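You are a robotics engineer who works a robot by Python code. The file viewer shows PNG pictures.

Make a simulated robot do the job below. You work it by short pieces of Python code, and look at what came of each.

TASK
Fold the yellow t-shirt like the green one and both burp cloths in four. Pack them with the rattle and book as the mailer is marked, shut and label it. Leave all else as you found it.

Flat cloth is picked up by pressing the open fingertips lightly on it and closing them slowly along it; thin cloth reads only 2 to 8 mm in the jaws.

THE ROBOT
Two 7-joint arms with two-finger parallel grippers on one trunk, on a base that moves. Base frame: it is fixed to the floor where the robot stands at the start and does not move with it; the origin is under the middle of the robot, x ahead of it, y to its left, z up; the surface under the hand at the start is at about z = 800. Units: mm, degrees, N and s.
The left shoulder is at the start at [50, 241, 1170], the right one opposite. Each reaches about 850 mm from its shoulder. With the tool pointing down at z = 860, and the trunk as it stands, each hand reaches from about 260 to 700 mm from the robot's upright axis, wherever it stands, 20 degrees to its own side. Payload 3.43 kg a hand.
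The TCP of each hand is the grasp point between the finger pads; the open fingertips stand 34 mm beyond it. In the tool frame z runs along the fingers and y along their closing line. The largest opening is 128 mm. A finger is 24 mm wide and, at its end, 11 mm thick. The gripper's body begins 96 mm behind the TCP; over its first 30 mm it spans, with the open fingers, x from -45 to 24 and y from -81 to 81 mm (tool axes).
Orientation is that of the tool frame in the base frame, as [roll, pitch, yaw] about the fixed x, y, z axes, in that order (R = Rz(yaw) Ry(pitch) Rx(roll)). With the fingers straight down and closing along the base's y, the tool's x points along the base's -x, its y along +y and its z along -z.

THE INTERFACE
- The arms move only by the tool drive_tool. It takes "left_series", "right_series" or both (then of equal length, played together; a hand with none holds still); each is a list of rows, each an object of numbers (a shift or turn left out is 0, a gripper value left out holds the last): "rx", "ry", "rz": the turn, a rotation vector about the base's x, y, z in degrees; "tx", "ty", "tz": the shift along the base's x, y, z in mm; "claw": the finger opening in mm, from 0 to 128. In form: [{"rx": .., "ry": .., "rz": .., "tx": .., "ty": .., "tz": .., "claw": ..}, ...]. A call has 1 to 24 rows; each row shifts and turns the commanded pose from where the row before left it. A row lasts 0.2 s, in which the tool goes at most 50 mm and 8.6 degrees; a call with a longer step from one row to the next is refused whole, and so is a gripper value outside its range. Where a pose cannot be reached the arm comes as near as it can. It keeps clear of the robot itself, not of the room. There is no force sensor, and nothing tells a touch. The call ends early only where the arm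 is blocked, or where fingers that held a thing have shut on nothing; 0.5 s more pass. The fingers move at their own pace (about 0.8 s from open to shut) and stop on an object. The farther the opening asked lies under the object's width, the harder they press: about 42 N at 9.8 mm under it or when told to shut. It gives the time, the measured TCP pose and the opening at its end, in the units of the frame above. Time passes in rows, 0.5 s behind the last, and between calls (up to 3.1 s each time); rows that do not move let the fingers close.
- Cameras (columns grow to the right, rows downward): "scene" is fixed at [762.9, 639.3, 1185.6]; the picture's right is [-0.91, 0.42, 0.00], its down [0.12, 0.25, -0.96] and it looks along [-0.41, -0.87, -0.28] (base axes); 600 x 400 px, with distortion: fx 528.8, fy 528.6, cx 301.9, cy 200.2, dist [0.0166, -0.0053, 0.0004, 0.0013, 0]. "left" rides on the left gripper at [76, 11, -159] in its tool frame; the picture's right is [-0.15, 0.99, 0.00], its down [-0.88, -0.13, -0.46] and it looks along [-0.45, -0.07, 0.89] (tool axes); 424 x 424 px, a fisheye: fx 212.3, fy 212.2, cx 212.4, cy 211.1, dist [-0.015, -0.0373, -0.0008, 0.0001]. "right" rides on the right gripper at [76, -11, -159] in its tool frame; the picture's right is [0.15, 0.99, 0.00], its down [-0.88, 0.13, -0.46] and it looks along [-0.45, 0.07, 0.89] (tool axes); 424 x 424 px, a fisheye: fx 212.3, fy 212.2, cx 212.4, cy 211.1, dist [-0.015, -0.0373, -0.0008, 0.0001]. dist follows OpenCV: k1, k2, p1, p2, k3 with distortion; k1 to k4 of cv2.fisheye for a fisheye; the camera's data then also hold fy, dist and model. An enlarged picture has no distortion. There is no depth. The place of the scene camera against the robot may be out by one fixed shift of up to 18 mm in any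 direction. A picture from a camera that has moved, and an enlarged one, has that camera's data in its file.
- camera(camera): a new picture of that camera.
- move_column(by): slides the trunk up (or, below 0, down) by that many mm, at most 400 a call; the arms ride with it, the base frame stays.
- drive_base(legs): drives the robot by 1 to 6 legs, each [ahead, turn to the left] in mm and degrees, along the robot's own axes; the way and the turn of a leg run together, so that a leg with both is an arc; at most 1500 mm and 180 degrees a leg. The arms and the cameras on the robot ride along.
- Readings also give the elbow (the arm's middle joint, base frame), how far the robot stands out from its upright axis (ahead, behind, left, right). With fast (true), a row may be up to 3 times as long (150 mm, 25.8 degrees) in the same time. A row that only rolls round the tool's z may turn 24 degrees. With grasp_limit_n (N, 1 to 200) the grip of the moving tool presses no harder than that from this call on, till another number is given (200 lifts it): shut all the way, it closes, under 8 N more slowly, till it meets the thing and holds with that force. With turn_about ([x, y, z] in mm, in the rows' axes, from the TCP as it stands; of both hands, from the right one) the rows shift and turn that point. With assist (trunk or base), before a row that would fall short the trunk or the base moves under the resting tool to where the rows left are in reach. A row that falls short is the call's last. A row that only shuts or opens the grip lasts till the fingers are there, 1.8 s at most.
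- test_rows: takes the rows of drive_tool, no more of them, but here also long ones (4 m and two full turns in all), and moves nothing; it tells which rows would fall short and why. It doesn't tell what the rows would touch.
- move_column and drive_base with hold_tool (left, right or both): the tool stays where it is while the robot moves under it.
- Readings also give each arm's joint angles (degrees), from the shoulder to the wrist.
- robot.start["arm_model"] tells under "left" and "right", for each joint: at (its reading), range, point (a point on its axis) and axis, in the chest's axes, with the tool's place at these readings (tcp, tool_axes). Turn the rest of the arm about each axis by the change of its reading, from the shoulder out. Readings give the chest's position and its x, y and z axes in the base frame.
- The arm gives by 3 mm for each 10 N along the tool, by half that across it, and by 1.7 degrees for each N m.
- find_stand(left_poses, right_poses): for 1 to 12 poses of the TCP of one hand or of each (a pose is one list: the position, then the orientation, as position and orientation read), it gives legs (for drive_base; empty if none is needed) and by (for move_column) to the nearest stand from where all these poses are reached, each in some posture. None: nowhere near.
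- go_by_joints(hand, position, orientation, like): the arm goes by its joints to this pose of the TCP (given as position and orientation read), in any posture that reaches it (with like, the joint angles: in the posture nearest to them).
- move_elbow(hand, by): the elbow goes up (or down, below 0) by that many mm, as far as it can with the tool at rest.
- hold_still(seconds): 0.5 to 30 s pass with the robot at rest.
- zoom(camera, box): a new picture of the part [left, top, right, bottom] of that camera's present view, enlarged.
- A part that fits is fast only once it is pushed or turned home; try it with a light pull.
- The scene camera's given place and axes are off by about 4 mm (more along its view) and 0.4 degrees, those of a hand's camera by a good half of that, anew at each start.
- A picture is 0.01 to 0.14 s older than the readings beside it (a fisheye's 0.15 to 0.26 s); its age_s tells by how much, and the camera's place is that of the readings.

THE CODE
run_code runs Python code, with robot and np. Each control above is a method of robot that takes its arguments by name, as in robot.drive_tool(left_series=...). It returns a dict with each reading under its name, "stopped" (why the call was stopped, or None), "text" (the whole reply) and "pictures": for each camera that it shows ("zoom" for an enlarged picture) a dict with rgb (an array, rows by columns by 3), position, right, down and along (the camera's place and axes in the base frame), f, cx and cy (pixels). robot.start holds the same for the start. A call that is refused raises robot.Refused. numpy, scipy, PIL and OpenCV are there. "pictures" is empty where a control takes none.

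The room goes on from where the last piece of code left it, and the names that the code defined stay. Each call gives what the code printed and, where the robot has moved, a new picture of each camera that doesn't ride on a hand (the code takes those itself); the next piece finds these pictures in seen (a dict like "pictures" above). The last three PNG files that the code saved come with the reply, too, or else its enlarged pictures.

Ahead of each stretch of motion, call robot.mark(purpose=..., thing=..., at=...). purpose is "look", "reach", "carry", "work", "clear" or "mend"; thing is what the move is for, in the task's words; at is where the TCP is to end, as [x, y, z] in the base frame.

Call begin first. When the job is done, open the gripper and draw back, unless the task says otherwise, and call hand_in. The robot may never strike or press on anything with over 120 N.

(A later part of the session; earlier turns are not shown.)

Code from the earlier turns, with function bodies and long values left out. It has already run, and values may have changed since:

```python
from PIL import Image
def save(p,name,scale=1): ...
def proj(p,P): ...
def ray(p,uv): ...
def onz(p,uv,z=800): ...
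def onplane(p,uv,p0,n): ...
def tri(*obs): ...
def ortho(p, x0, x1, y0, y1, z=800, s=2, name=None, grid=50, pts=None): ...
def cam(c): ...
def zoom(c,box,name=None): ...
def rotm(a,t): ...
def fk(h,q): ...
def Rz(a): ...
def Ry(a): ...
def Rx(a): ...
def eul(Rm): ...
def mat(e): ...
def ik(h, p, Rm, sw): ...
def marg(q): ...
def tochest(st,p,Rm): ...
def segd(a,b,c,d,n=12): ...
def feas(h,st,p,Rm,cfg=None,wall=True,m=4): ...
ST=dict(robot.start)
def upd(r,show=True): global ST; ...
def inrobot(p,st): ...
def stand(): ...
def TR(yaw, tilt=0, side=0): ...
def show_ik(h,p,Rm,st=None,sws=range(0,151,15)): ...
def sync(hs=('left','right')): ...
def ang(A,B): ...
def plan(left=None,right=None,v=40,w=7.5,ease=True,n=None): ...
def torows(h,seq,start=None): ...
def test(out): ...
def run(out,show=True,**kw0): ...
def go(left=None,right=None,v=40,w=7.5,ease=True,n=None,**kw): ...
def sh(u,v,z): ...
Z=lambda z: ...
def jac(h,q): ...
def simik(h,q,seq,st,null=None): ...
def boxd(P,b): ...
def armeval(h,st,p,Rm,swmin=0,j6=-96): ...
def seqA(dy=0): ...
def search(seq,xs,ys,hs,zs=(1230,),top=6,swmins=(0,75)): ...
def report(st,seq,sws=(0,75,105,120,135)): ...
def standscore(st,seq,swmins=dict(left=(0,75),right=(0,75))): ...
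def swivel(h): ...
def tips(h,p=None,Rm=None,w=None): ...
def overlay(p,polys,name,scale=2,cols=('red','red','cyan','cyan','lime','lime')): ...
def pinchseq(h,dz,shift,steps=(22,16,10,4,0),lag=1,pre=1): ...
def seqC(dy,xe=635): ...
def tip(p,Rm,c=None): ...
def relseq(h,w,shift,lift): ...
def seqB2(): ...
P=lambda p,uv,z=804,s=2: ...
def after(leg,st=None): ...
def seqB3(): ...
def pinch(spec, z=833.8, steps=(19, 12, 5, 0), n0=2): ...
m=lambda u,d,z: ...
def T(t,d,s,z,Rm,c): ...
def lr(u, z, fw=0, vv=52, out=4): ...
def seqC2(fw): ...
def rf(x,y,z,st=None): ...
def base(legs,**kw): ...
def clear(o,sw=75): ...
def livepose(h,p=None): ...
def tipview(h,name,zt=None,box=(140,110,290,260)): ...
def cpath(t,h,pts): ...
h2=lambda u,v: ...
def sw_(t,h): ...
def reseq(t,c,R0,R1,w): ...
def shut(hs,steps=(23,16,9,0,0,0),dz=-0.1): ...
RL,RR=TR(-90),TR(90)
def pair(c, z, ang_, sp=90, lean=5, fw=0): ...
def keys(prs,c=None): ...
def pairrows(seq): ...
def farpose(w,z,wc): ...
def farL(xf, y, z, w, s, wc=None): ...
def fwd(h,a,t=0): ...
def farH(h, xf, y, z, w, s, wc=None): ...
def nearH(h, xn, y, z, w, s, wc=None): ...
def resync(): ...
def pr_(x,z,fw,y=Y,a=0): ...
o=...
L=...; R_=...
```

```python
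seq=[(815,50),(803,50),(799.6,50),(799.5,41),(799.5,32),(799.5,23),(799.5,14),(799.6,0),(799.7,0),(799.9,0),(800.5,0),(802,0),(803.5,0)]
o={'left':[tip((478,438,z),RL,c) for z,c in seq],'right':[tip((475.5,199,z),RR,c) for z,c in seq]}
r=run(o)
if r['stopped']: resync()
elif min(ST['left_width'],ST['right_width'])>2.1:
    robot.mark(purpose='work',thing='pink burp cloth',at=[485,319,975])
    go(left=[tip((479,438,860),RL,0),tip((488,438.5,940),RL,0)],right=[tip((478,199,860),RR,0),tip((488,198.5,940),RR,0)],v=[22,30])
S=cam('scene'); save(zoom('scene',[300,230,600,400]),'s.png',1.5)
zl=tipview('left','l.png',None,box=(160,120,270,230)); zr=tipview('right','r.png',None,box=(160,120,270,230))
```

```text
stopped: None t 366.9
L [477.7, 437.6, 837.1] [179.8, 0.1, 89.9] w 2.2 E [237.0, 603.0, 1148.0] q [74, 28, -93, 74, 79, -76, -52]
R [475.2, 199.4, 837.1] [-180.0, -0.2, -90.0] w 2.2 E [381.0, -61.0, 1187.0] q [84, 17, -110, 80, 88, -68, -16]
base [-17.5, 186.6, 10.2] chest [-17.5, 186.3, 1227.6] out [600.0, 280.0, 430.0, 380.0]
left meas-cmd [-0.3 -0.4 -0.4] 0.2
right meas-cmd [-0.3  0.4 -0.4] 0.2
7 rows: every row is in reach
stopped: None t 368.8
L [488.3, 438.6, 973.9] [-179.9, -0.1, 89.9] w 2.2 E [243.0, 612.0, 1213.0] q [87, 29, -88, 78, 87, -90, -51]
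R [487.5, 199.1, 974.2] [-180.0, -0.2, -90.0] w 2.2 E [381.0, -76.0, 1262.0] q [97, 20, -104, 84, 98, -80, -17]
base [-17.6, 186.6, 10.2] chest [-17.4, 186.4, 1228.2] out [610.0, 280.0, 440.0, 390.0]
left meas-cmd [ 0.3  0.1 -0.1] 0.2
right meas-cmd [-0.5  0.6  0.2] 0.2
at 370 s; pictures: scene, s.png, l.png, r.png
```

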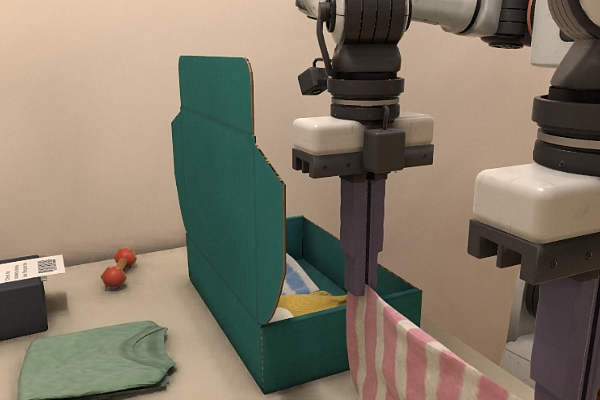

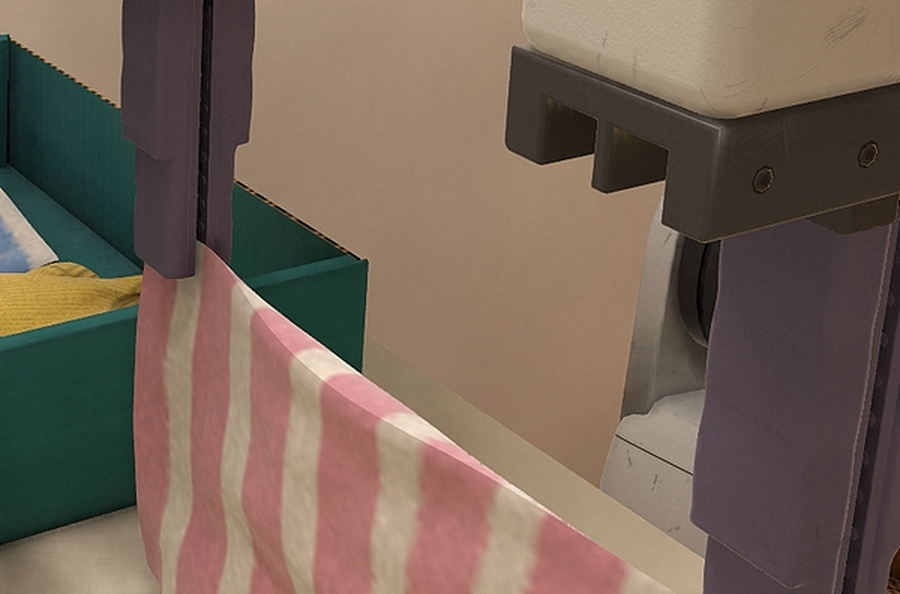

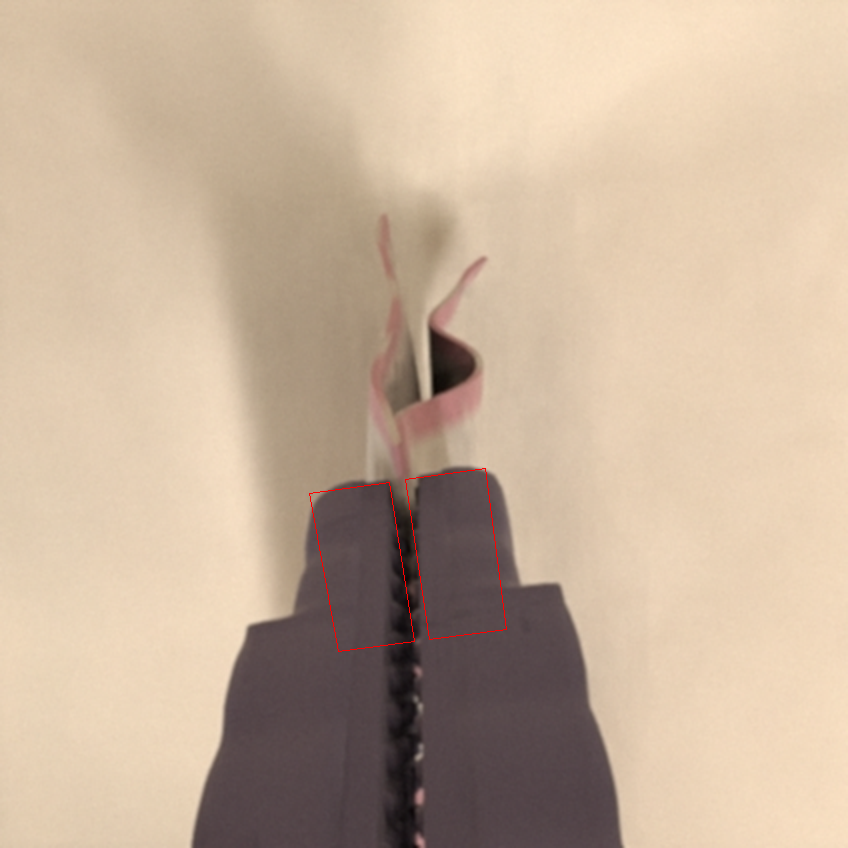

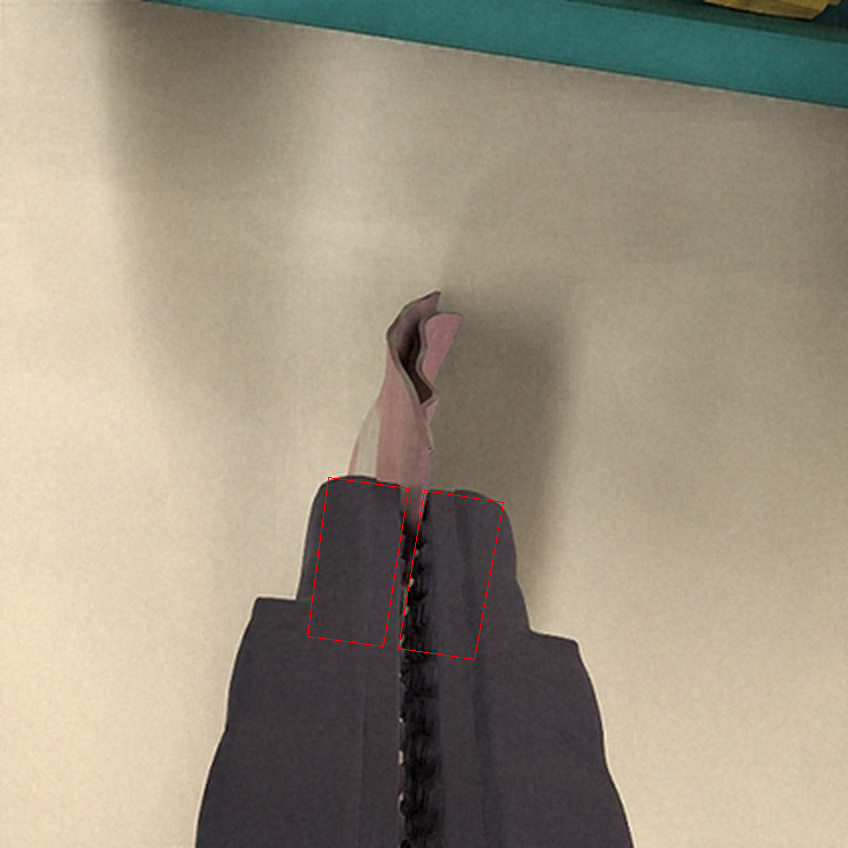

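```python
path=[(474,920,4),(445,908,10),(412,886,18),(380,850,27),(358,820,34),(350,810,36)]
o=plan(left=[tip((x,440,z),fwd('left',a)) for x,z,a in path],right=[tip((x,198,z),fwd('right',a)) for x,z,a in path],v=[18,20,24,24,22,12],w=7)
clear(o)
if test(o):
    robot.mark(purpose='work',thing='pink burp cloth',at=[330,319,838])
    run(o)
    zl=tipview('left','l.png',None,box=(140,110,320,290)); zr=tipview('right','r.png',None,box=(110,110,290,290)); save(zoom('scene',[340,280,600,400]),'s.png',1.5)
```

```text
left [128, 116, 99, 84, 71, 61, 53, 49, 49, 54, 59, 61] frame
right [61, 78, 105, 132, 137, 140, 142, 138, 133, 131, 134, 135] lid
12 rows: every row is in reach
stopped: None t 373.2
L [329.4, 439.5, 837.7] [144.1, 0.2, 90.0] w 2.2 E [95.0, 707.0, 1128.0] q [58, 58, -104, 132, 10, -67, -3]
R [329.9, 197.8, 837.3] [-143.9, 0.2, -90.0] w 2.2 E [375.0, 12.0, 1177.0] q [83, 3, -129, 121, 38, -91, 54]
base [-17.5, 186.6, 10.2] chest [-17.4, 186.3, 1229.2] out [420.0, 280.0, 560.0, 310.0]
left meas-cmd [-0.6 -0.5  0.2] 0.2
right meas-cmd [-0.1 -0.2 -0.2] 0.2
at 373 s; pictures: scene, l.png, r.png, s.png
```

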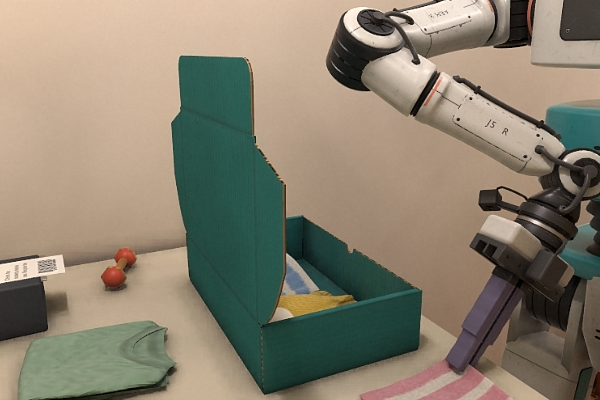

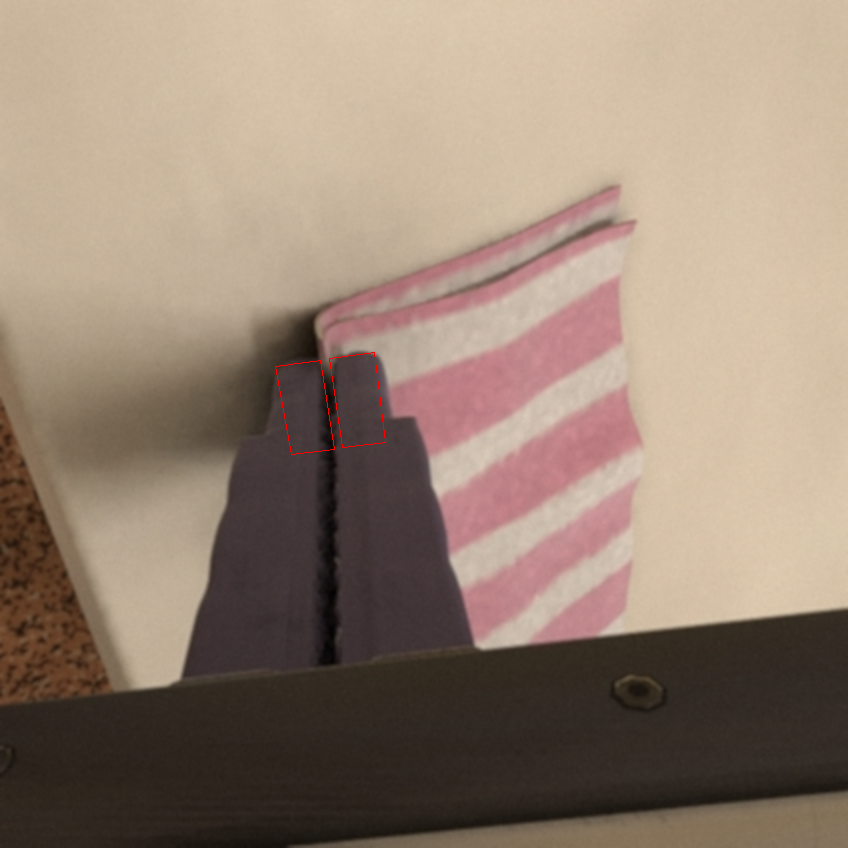

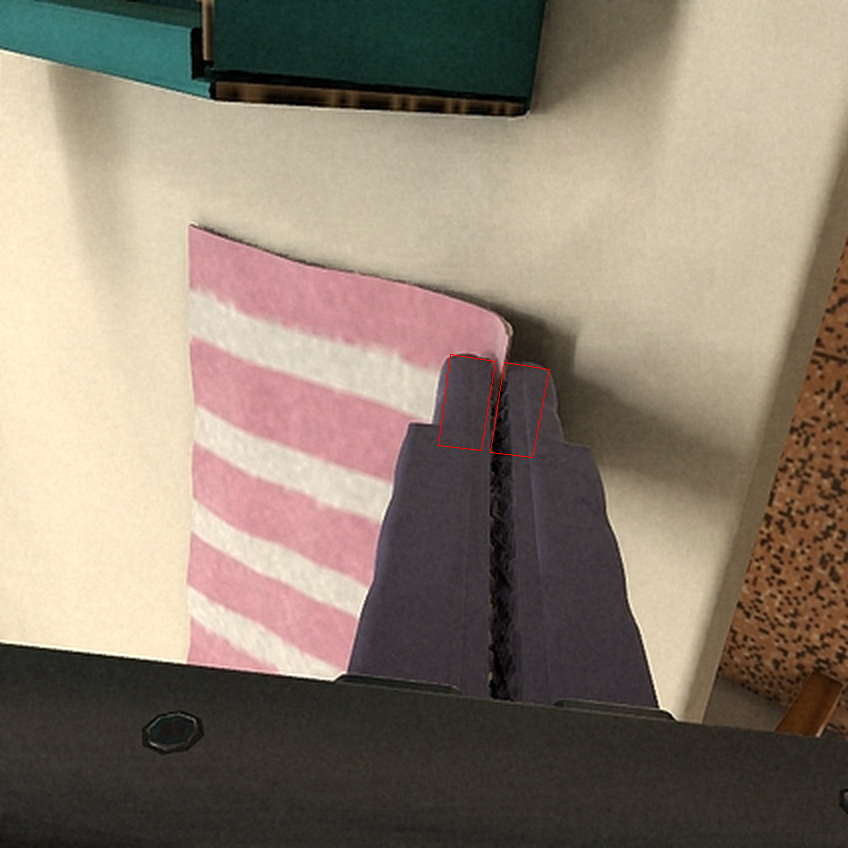

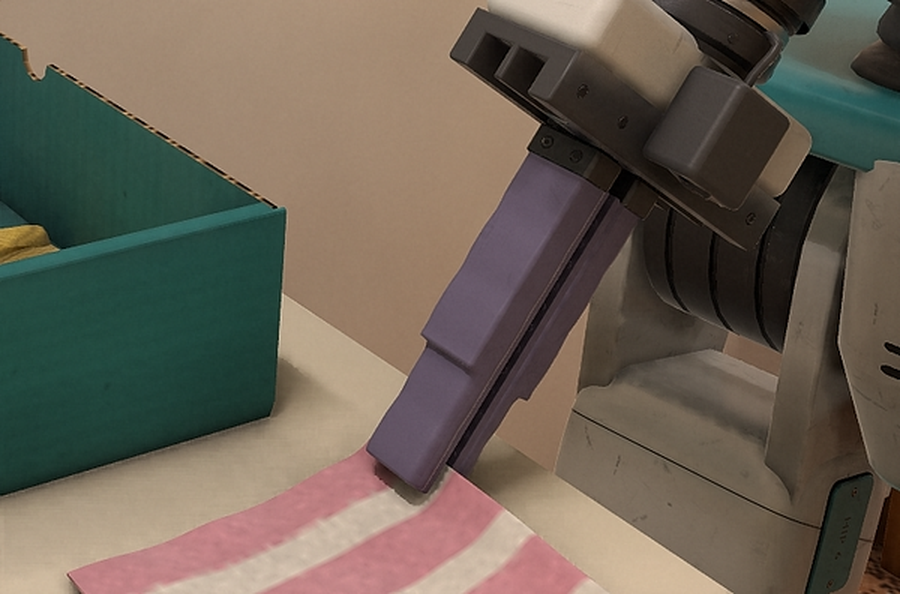

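```python
robot.mark(purpose='clear',thing='pink burp cloth',at=[340,319,875])
seq=[(350,811,35.5,9),(351,814,35,18),(350,819,34,22),(342,828,31,22),(334,845,26,26)]
run({'left':[tip((x,440,z),fwd('left',a),c) for x,z,a,c in seq],'right':[tip((x,198,z),fwd('right',a),c) for x,z,a,c in seq]},show=False)
robot.mark(purpose='reach',thing='pink burp cloth',at=[398,320,872])
prs=[pair((360,319),875,8,225,0,14),pair((390,320),878,48,140,2,3),pair((398,320),840,89,100,2)]
o=plan(**keys(prs,60),v=[32,35,30],w=8.3)
clear(o)
if test(o):
    run(o)
    zl=tipview('left','l.png',805,box=(100,90,330,300)); zr=tipview('right','r.png',805,box=(100,90,330,300))
    L=cam('left'); R_=cam('right')
    ortho(L,290,520,150,500,805,2,'a.png'); ortho(R_,290,520,150,500,805,2,'b.png')
    Image.fromarray(np.vstack([np.array(Image.open('a.png')),np.array(Image.open('b.png'))])).save('o.png')
    Image.open('l.png').save('l.png');Image.open('r.png').save('r.png')
```

```text
left [44, 53, 62, 71, 81, 91, 100, 108, 116, 124, 132, 140, 143] frame
right [136, 141, 147, 144, 141, 123, 107, 101, 99, 97, 94, 93, 93] flap
13 rows: every row is in reach
stopped: None t 377.9
L [346.7, 320.8, 873.2] [-179.9, 2.1, 179.2] w 60.2 E [224.0, 599.0, 1110.0] q [65, 27, -85, 110, 65, -90, 70]
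R [448.4, 319.1, 873.2] [180.0, 2.0, -0.7] w 60.2 E [370.0, 44.0, 1195.0] q [85, -3, -107, 64, 95, -74, -104]
base [-17.6, 186.6, 10.2] chest [-17.6, 186.5, 1227.6] out [590.0, 280.0, 420.0, 290.0]
left meas-cmd [-0.1 -0.1 -0.8] 0.2
right meas-cmd [-0.8 -0.  -0.8] 0.3
at 378 s; pictures: scene, o.png, l.png, r.png
```

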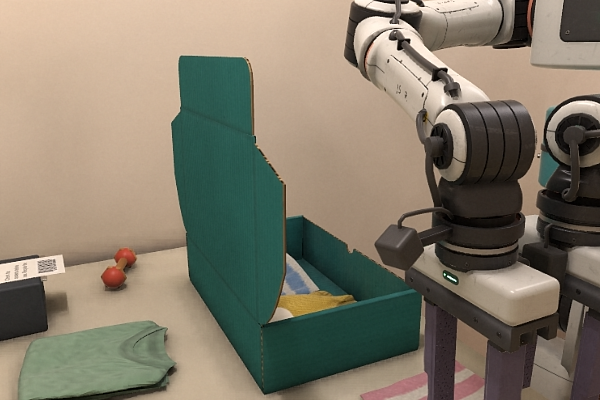

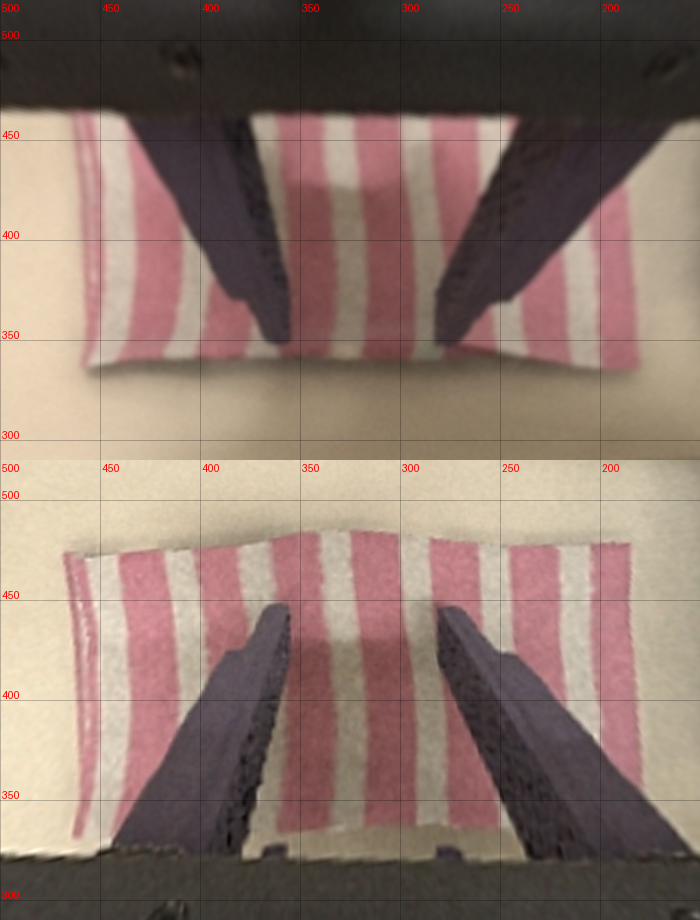

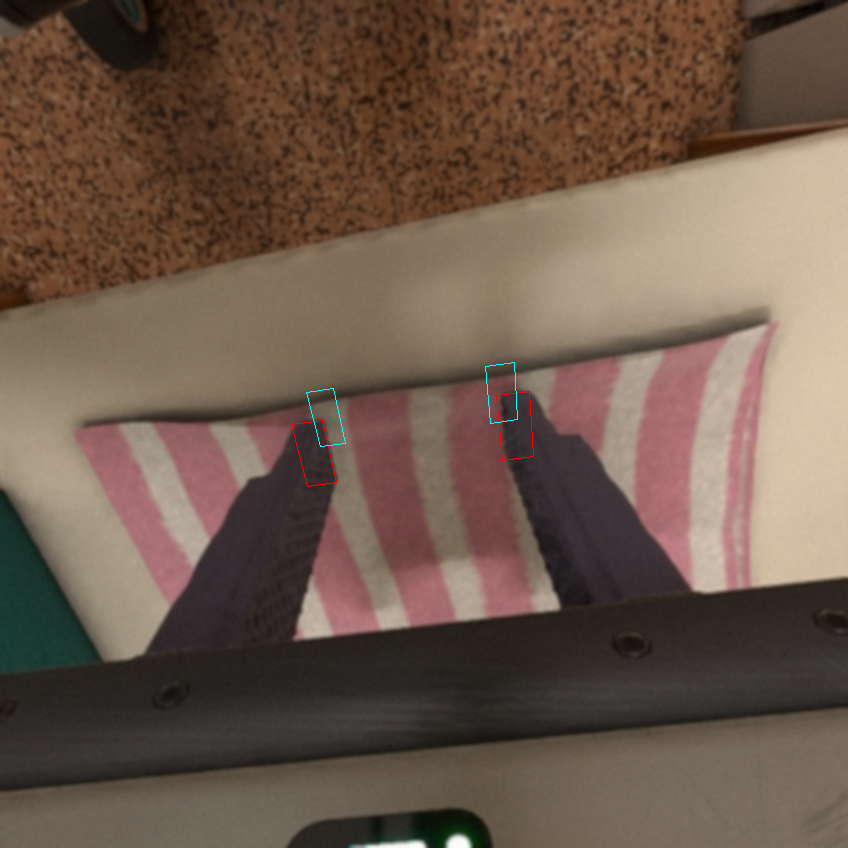

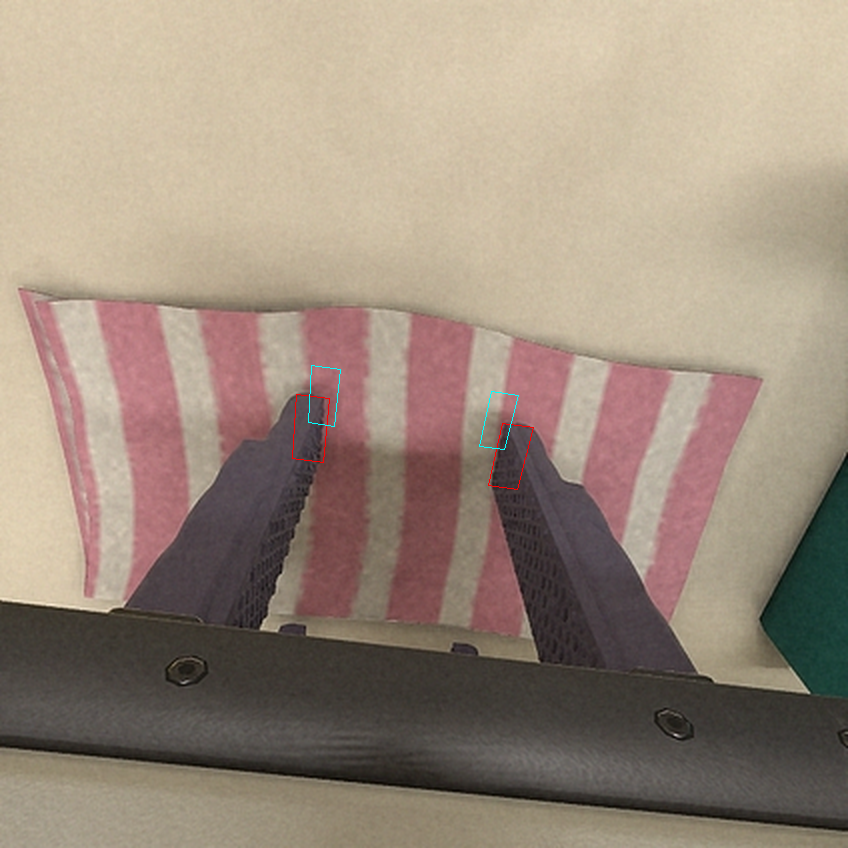

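```python
C=(410,322)
seq=[(pair(C,820,92,105,1),60),(pair(C,805,92.5,106,0.5),60)]+[(pair(C,z,92.5,106,0.5),c) for z,c in[(798.2,60),(797.9,51),(797.8,42),(797.7,33),(797.8,24),(797.9,0),(798,0),(798.3,0),(799.5,0),(801.5,0),(803.5,0),(805,0),(806,0)]]
o=pairrows(seq)
if test(o):
    robot.mark(purpose='reach',thing='pink burp cloth',at=[410,322,834])
    r=run(o)
    if r['stopped']: resync()
    else:
        robot.mark(purpose='work',thing='pink burp cloth',at=[410,322,879])
        go(**keys([pair(C,845,92.5,106,0.5)],0),v=18)
    zl=tipview('left','l.png',None,box=(130,120,300,290)); zr=tipview('right','r.png',None,box=(130,120,300,290)); save(zoom('scene',[340,300,560,400]),'s.png',1.5)
```

```text
15 rows: every row is in reach
stopped: None t 387.5
L [356.6, 319.9, 839.4] [179.9, 0.5, -177.6] w 6.1 E [223.0, 589.0, 1095.0] q [62, 25, -86, 103, 63, -88, 70]
R [462.8, 324.0, 840.0] [-179.8, 0.8, 2.7] w 3.5 E [362.0, 60.0, 1176.0] q [81, -6, -109, 56, 94, -70, -110]
base [-17.5, 186.6, 10.2] chest [-17.4, 186.3, 1228.9] out [600.0, 280.0, 410.0, 300.0]
left meas-cmd [-0.2  0.2 -0.6] 0.1
right meas-cmd [-0.4 -0.3  0. ] 0.4
4 rows: every row is in reach
stopped: None t 388.8
L [357.0, 319.5, 878.9] [179.9, 0.5, -177.6] w 6.1 E [229.0, 592.0, 1110.0] q [65, 26, -83, 106, 67, -92, 71]
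R [463.4, 323.9, 878.7] [-179.8, 0.8, 2.7] w 3.5 E [368.0, 51.0, 1197.0] q [85, -4, -106, 60, 94, -74, -109]
base [-17.5, 186.6, 10.2] chest [-17.4, 186.3, 1228.9] out [600.0, 280.0, 410.0, 300.0]
left meas-cmd [ 0.2 -0.2 -0.1] 0.1
right meas-cmd [ 0.2 -0.4 -0.3] 0.4
at 389 s; pictures: scene, l.png, r.png, s.png
```

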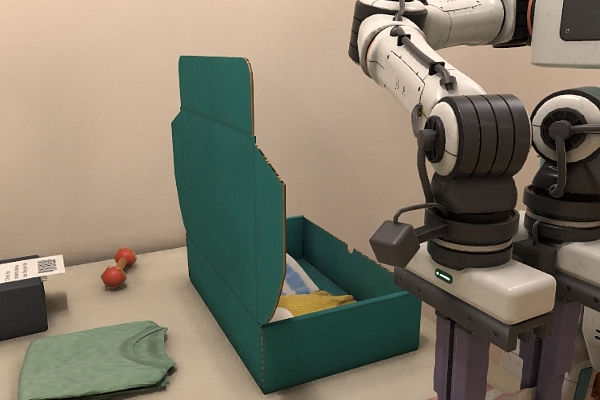

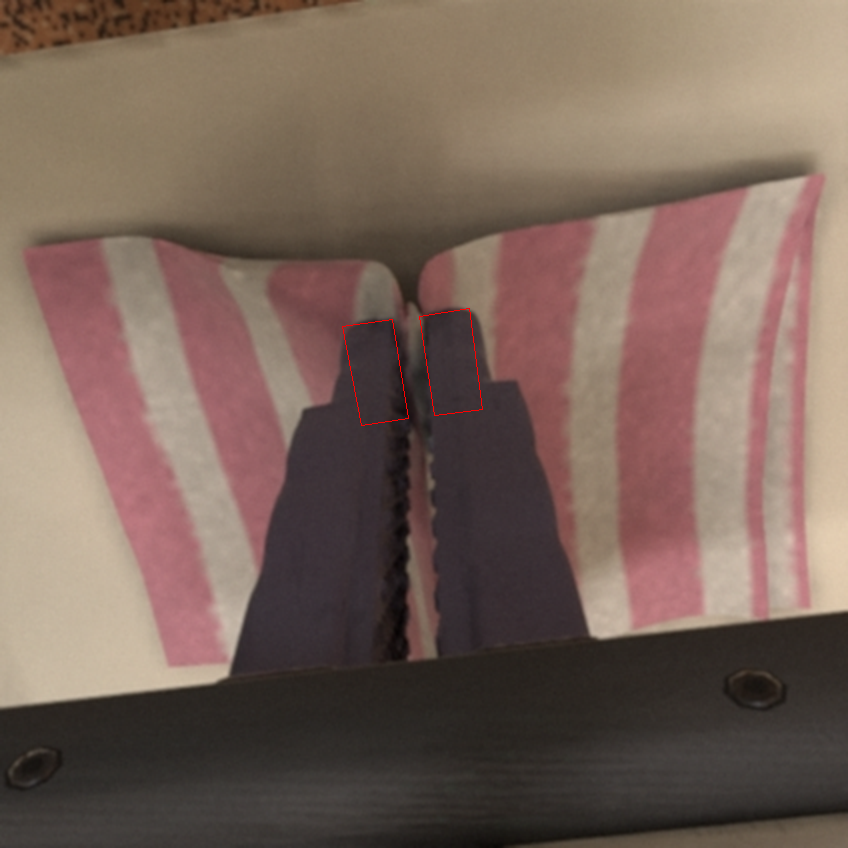

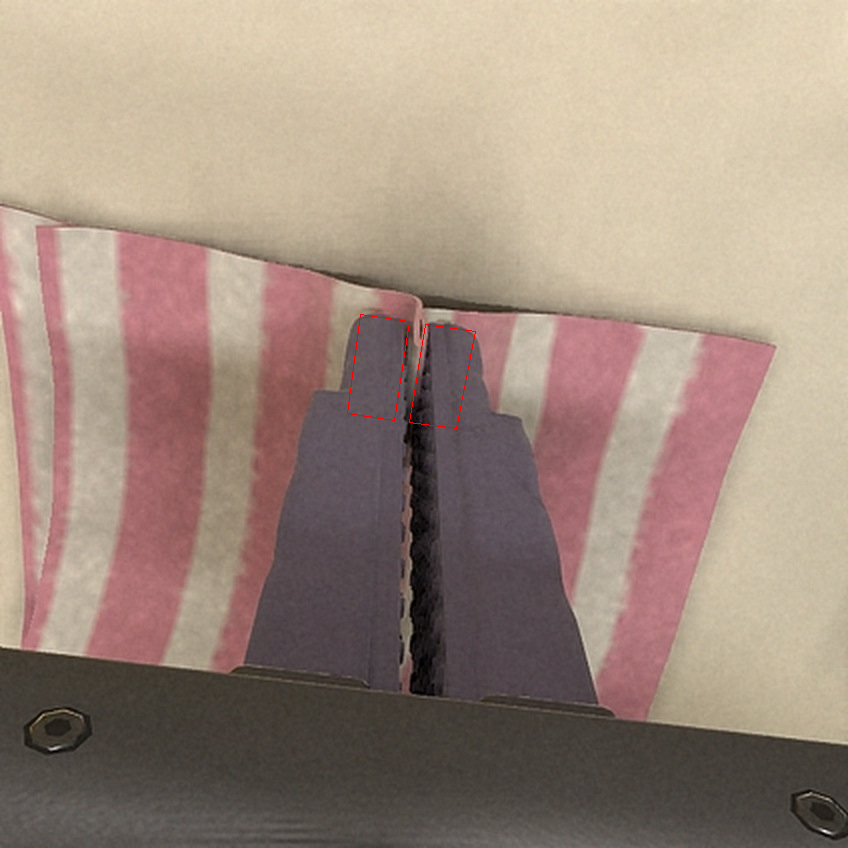

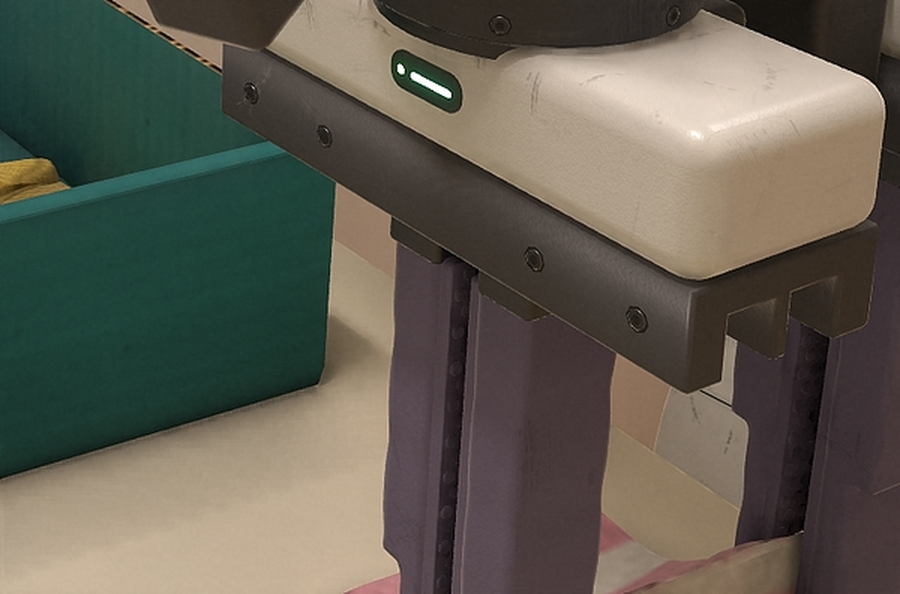

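```python
o=plan(**keys([pair((410,319),925,89,106,0.5),pair((400,235),1012,44,106,0.5)],0),v=[30,38],w=8)
clear(o)
if test(o):
    robot.mark(purpose='work',thing='pink burp cloth',at=[400,235,1046])
    run(o)
S=cam('scene')
zs=zoom('scene',[340,170,600,400]); save(zs,'s.png',2)
zl=tipview('left','l.png',None,box=(150,110,280,240)); zr=tipview('right','r.png',None,box=(150,110,280,240))
```

```text
left [149, 147, 147, 146, 149, 155, 163, 173, 185, 191] frame
right [95, 107, 109, 107, 106, 107, 109, 117, 121, 125] flap
10 rows: every row is in reach
stopped: None t 391.3
L [362.5, 273.2, 1045.7] [179.9, 0.5, 134.1] w 6.1 E [275.0, 557.0, 1227.0] q [89, 17, -79, 104, 92, -100, 31]
R [435.9, 196.4, 1045.3] [-180.0, 0.4, -46.1] w 3.5 E [368.0, -96.0, 1310.0] q [107, 23, -102, 96, 105, -83, -53]
base [-17.5, 186.6, 10.2] chest [-17.4, 186.4, 1227.9] out [520.0, 280.0, 370.0, 410.0]
left meas-cmd [-0.5 -0.1 -0.3] 0.1
right meas-cmd [-1.1 -0.3 -0.7] 0.1
at 392 s; pictures: scene, s.png, l.png, r.png
```

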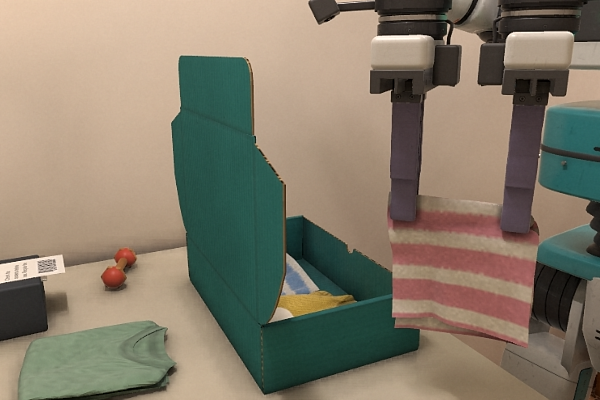

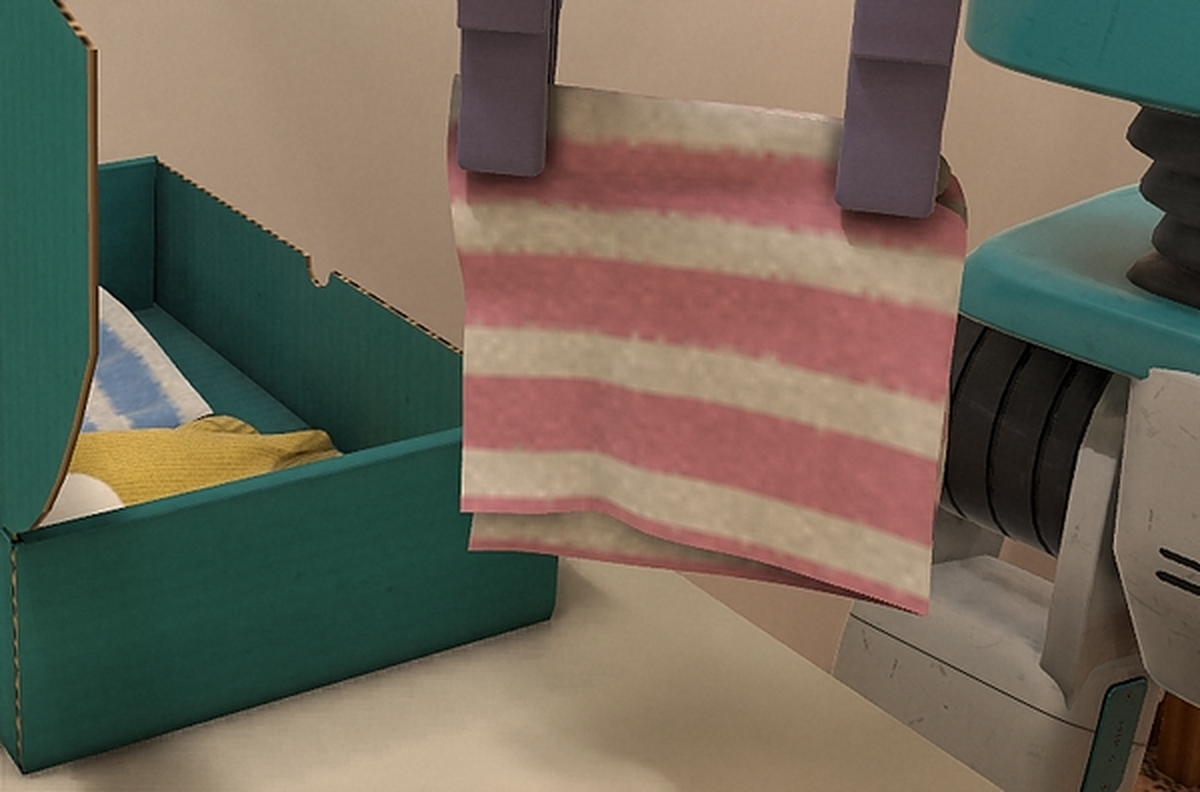

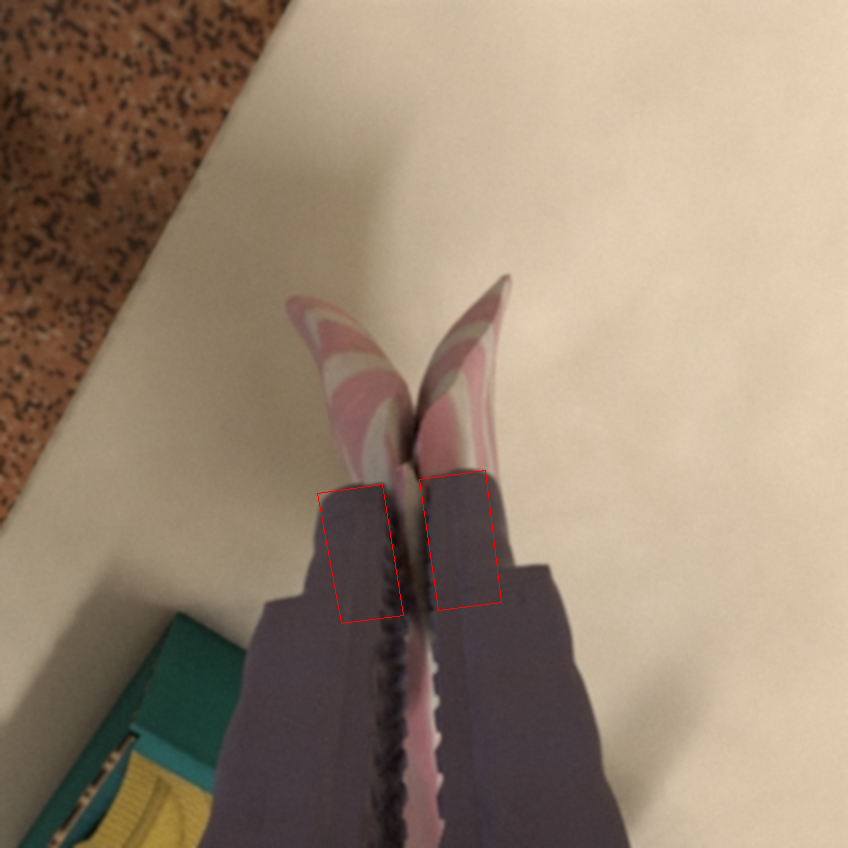

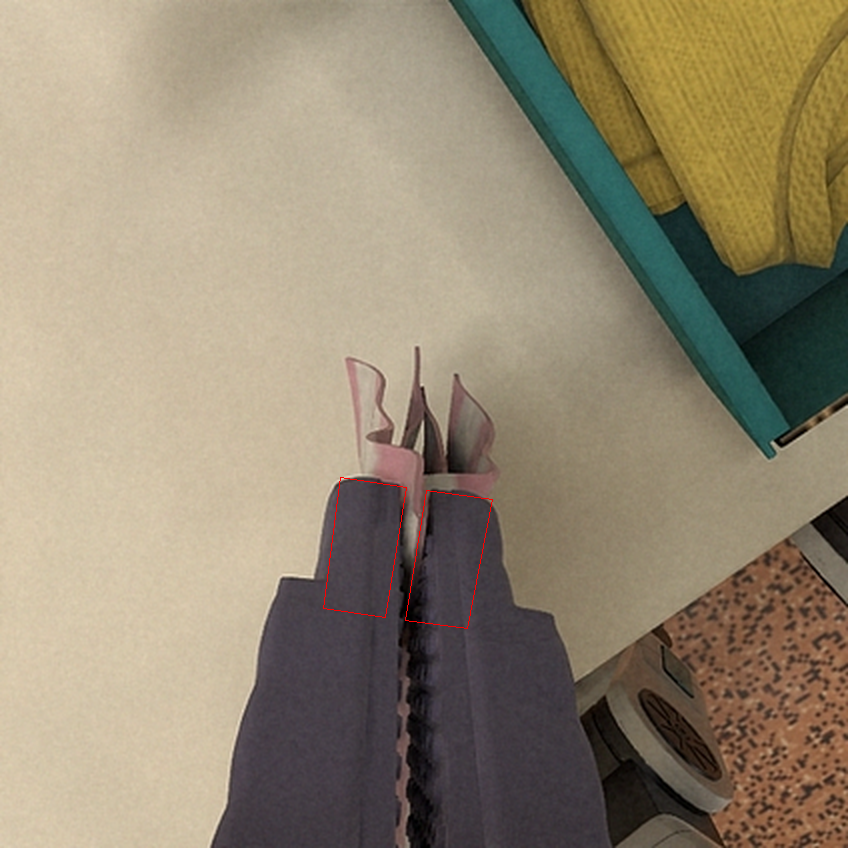

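```python
robot.mark(purpose='carry',thing='pink burp cloth',at=[324,-56,1046])
r=base([[0,-42]]); print(r['stopped'])
L=cam('left'); R_=cam('right'); save(L,'l.png',2); save(R_,'r.png',2)
ortho(R_,330,620,-250,170,812,2,'b.png')
```

```text
stopped: None t 394.6
L [323.6, -2.7, 1045.4] [179.9, 0.5, 92.1] w 6.1 E [448.0, 267.0, 1227.0] q [89, 17, -79, 104, 91, -100, 31]
R [326.8, -109.2, 1045.2] [-180.0, 0.4, -88.0] w 3.5 E [81.0, -282.0, 1309.0] q [107, 23, -102, 96, 105, -83, -54]
base [-18.9, 188.4, -32.1] chest [-17.2, 186.6, 1227.9] out [520.0, 280.0, 370.0, 410.0]
None
at 395 s; pictures: scene, l.png, r.png, b.png
```

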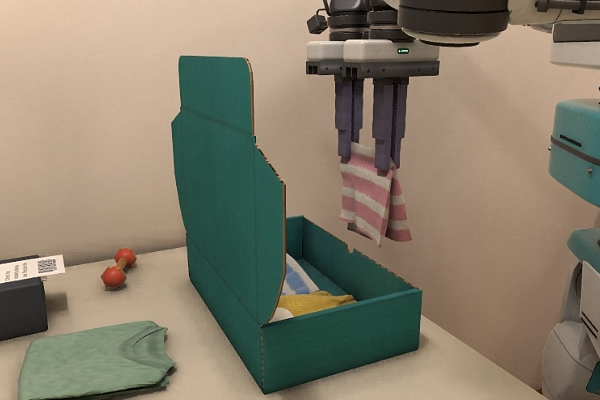

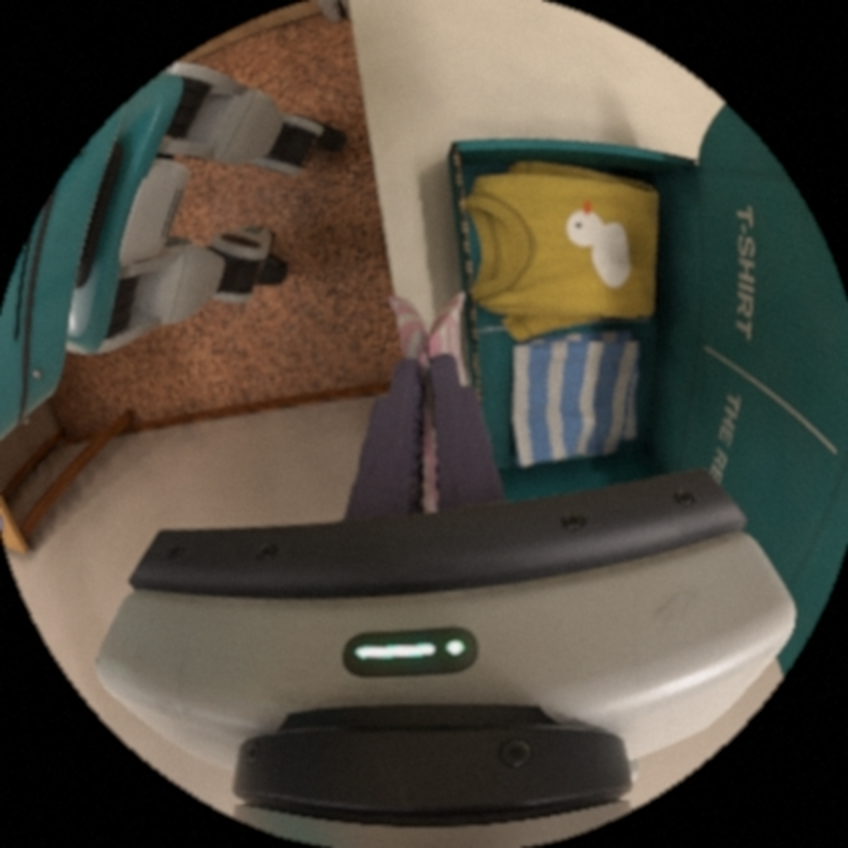

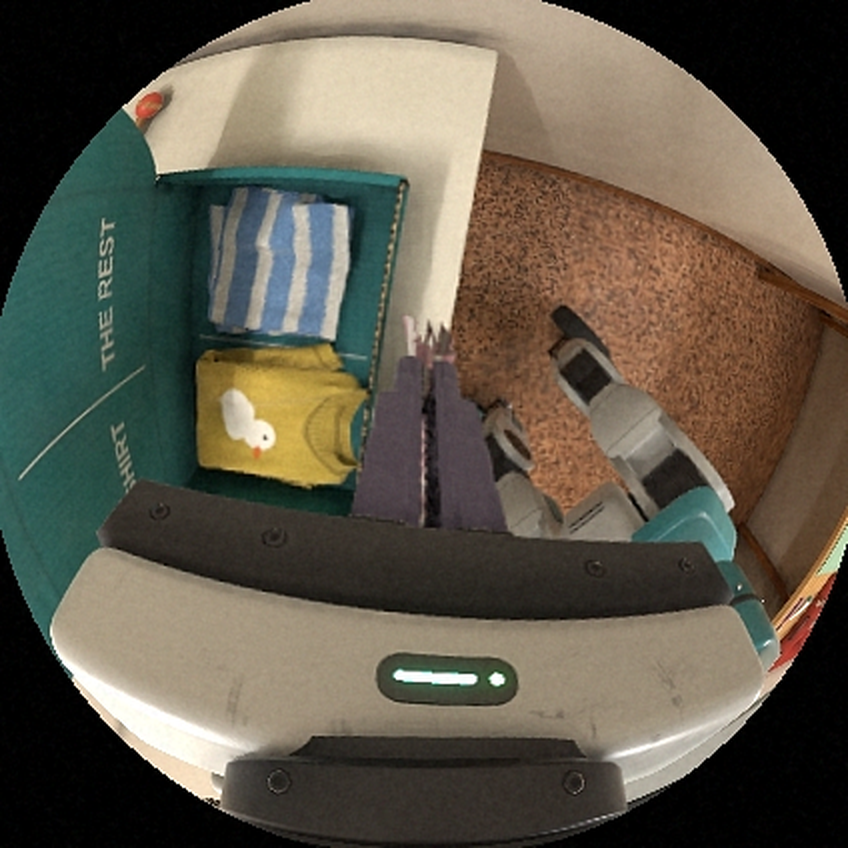

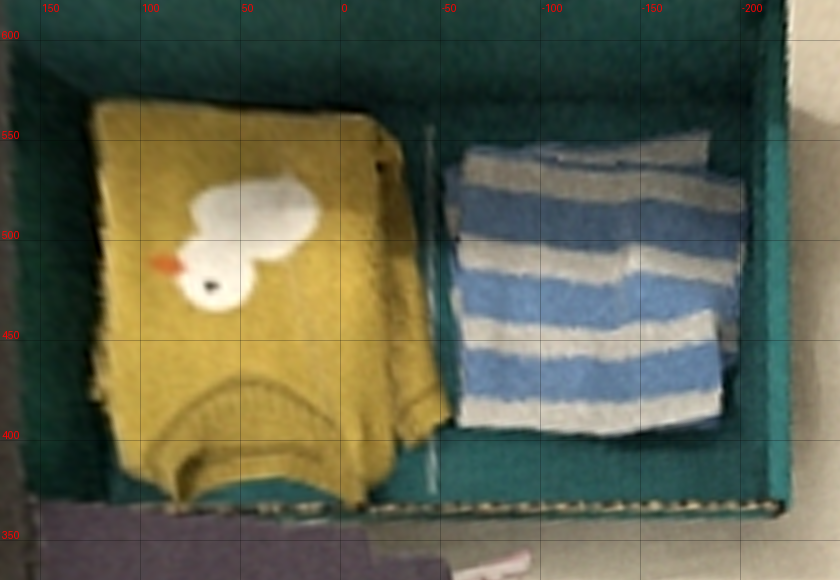

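```python
def pr_(x,z,fw,y=-123,a=0): return pair((x,y),z,a,106,0.5,fw)
robot.mark(purpose='carry',thing='pink burp cloth',at=[418,-123,860])
o=plan(**keys([pr_(430,1018,12,-104,1),pr_(524,1000,26),pr_(546,955,30)],0),v=[36,32,24],w=7)
clear(o)
if test(o): run(o)
S=cam('scene')
zl=tipview('left','l.png',None,box=(120,110,290,280)); zr=tipview('right','r.png',None,box=(140,110,310,280))
```

```text
left [123, 130, 127, 124, 119, 106, 101, 95, 96] lid
right [51, 54, 63, 68, 76, 81, 84, 87, 87] rwall
9 rows: every row is in reach
stopped: None t 397.4
L [528.8, -70.4, 983.6] [149.9, 0.4, 89.8] w 6.1 E [432.0, 229.0, 1222.0] q [89, 10, -96, 76, 61, -88, 10]
R [528.5, -176.5, 984.1] [-150.0, 0.3, -89.7] w 3.5 E [124.0, -256.0, 1239.0] q [93, 14, -103, 67, 86, -52, -66]
base [-18.9, 188.4, -32.1] chest [-17.4, 186.3, 1227.9] out [680.0, 280.0, 340.0, 370.0]
left meas-cmd [-0.2 -0.7 -0.8] 0.1
right meas-cmd [-0.5 -0.2 -0.3] 0.1
at 398 s; pictures: scene, l.png, r.png
```

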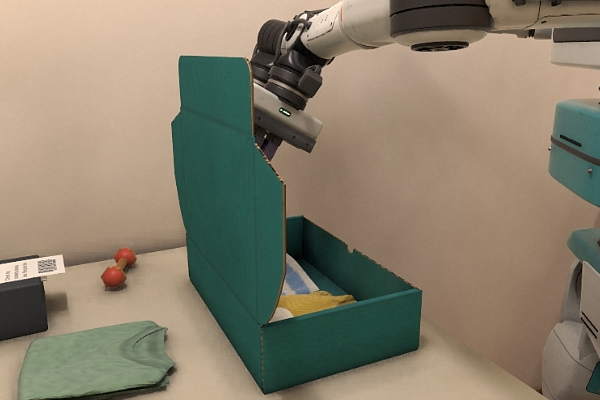

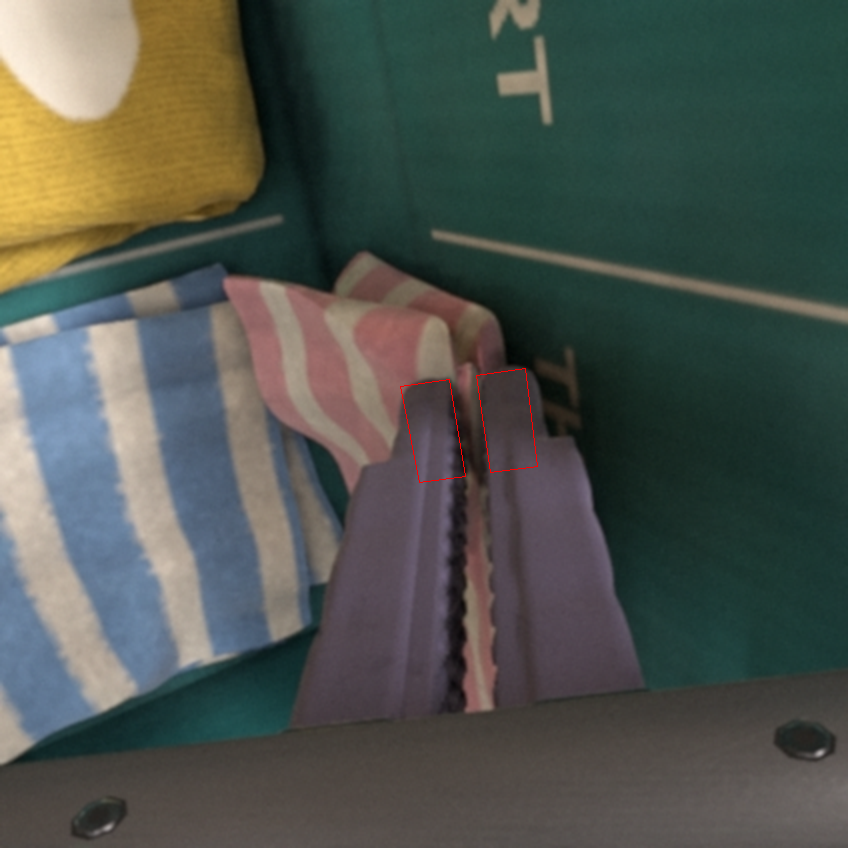

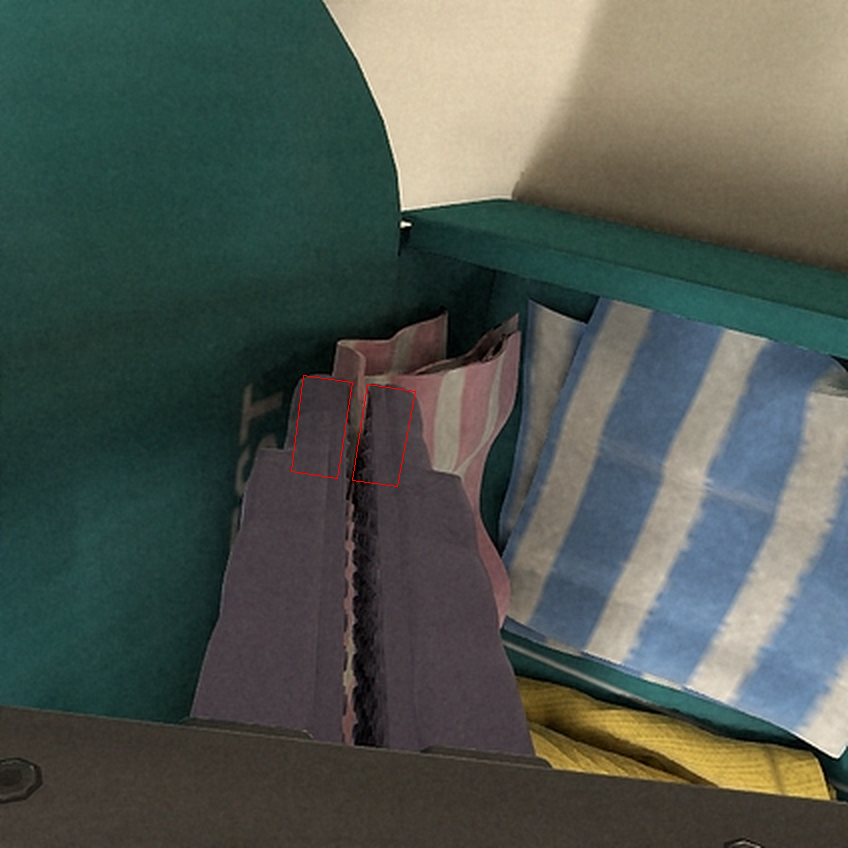

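```python
prs=[pr_(541,928,30),pr_(520,919,29),pr_(494,909,29),pr_(462,878,28),pr_(438,843,26),pr_(430,829,25)]
go(**keys(prs,0),v=[16,16,18,22,22,14],w=7)
zl=tipview('left','l.png',None,box=(130,110,330,310)); zr=tipview('right','r.png',None,box=(100,110,300,310))
```

```text
11 rows: every row is in reach
stopped: None t 401.2
L [415.2, -70.4, 859.6] [155.0, 0.5, 89.9] w 6.1 E [409.0, 207.0, 1151.0] q [76, 4, -102, 82, 55, -86, 26]
R [415.0, -176.7, 859.5] [-154.7, 0.5, -89.6] w 3.5 E [69.0, -301.0, 1197.0] q [85, 28, -112, 88, 69, -45, -50]
base [-18.9, 188.4, -32.1] chest [-17.4, 186.3, 1227.5] out [590.0, 280.0, 300.0, 440.0]
left meas-cmd [-0.4 -0.7 -0.2] 0.1
right meas-cmd [-0.6 -0.4 -0.3] 0.4
at 401 s; pictures: scene, l.png, r.png
```

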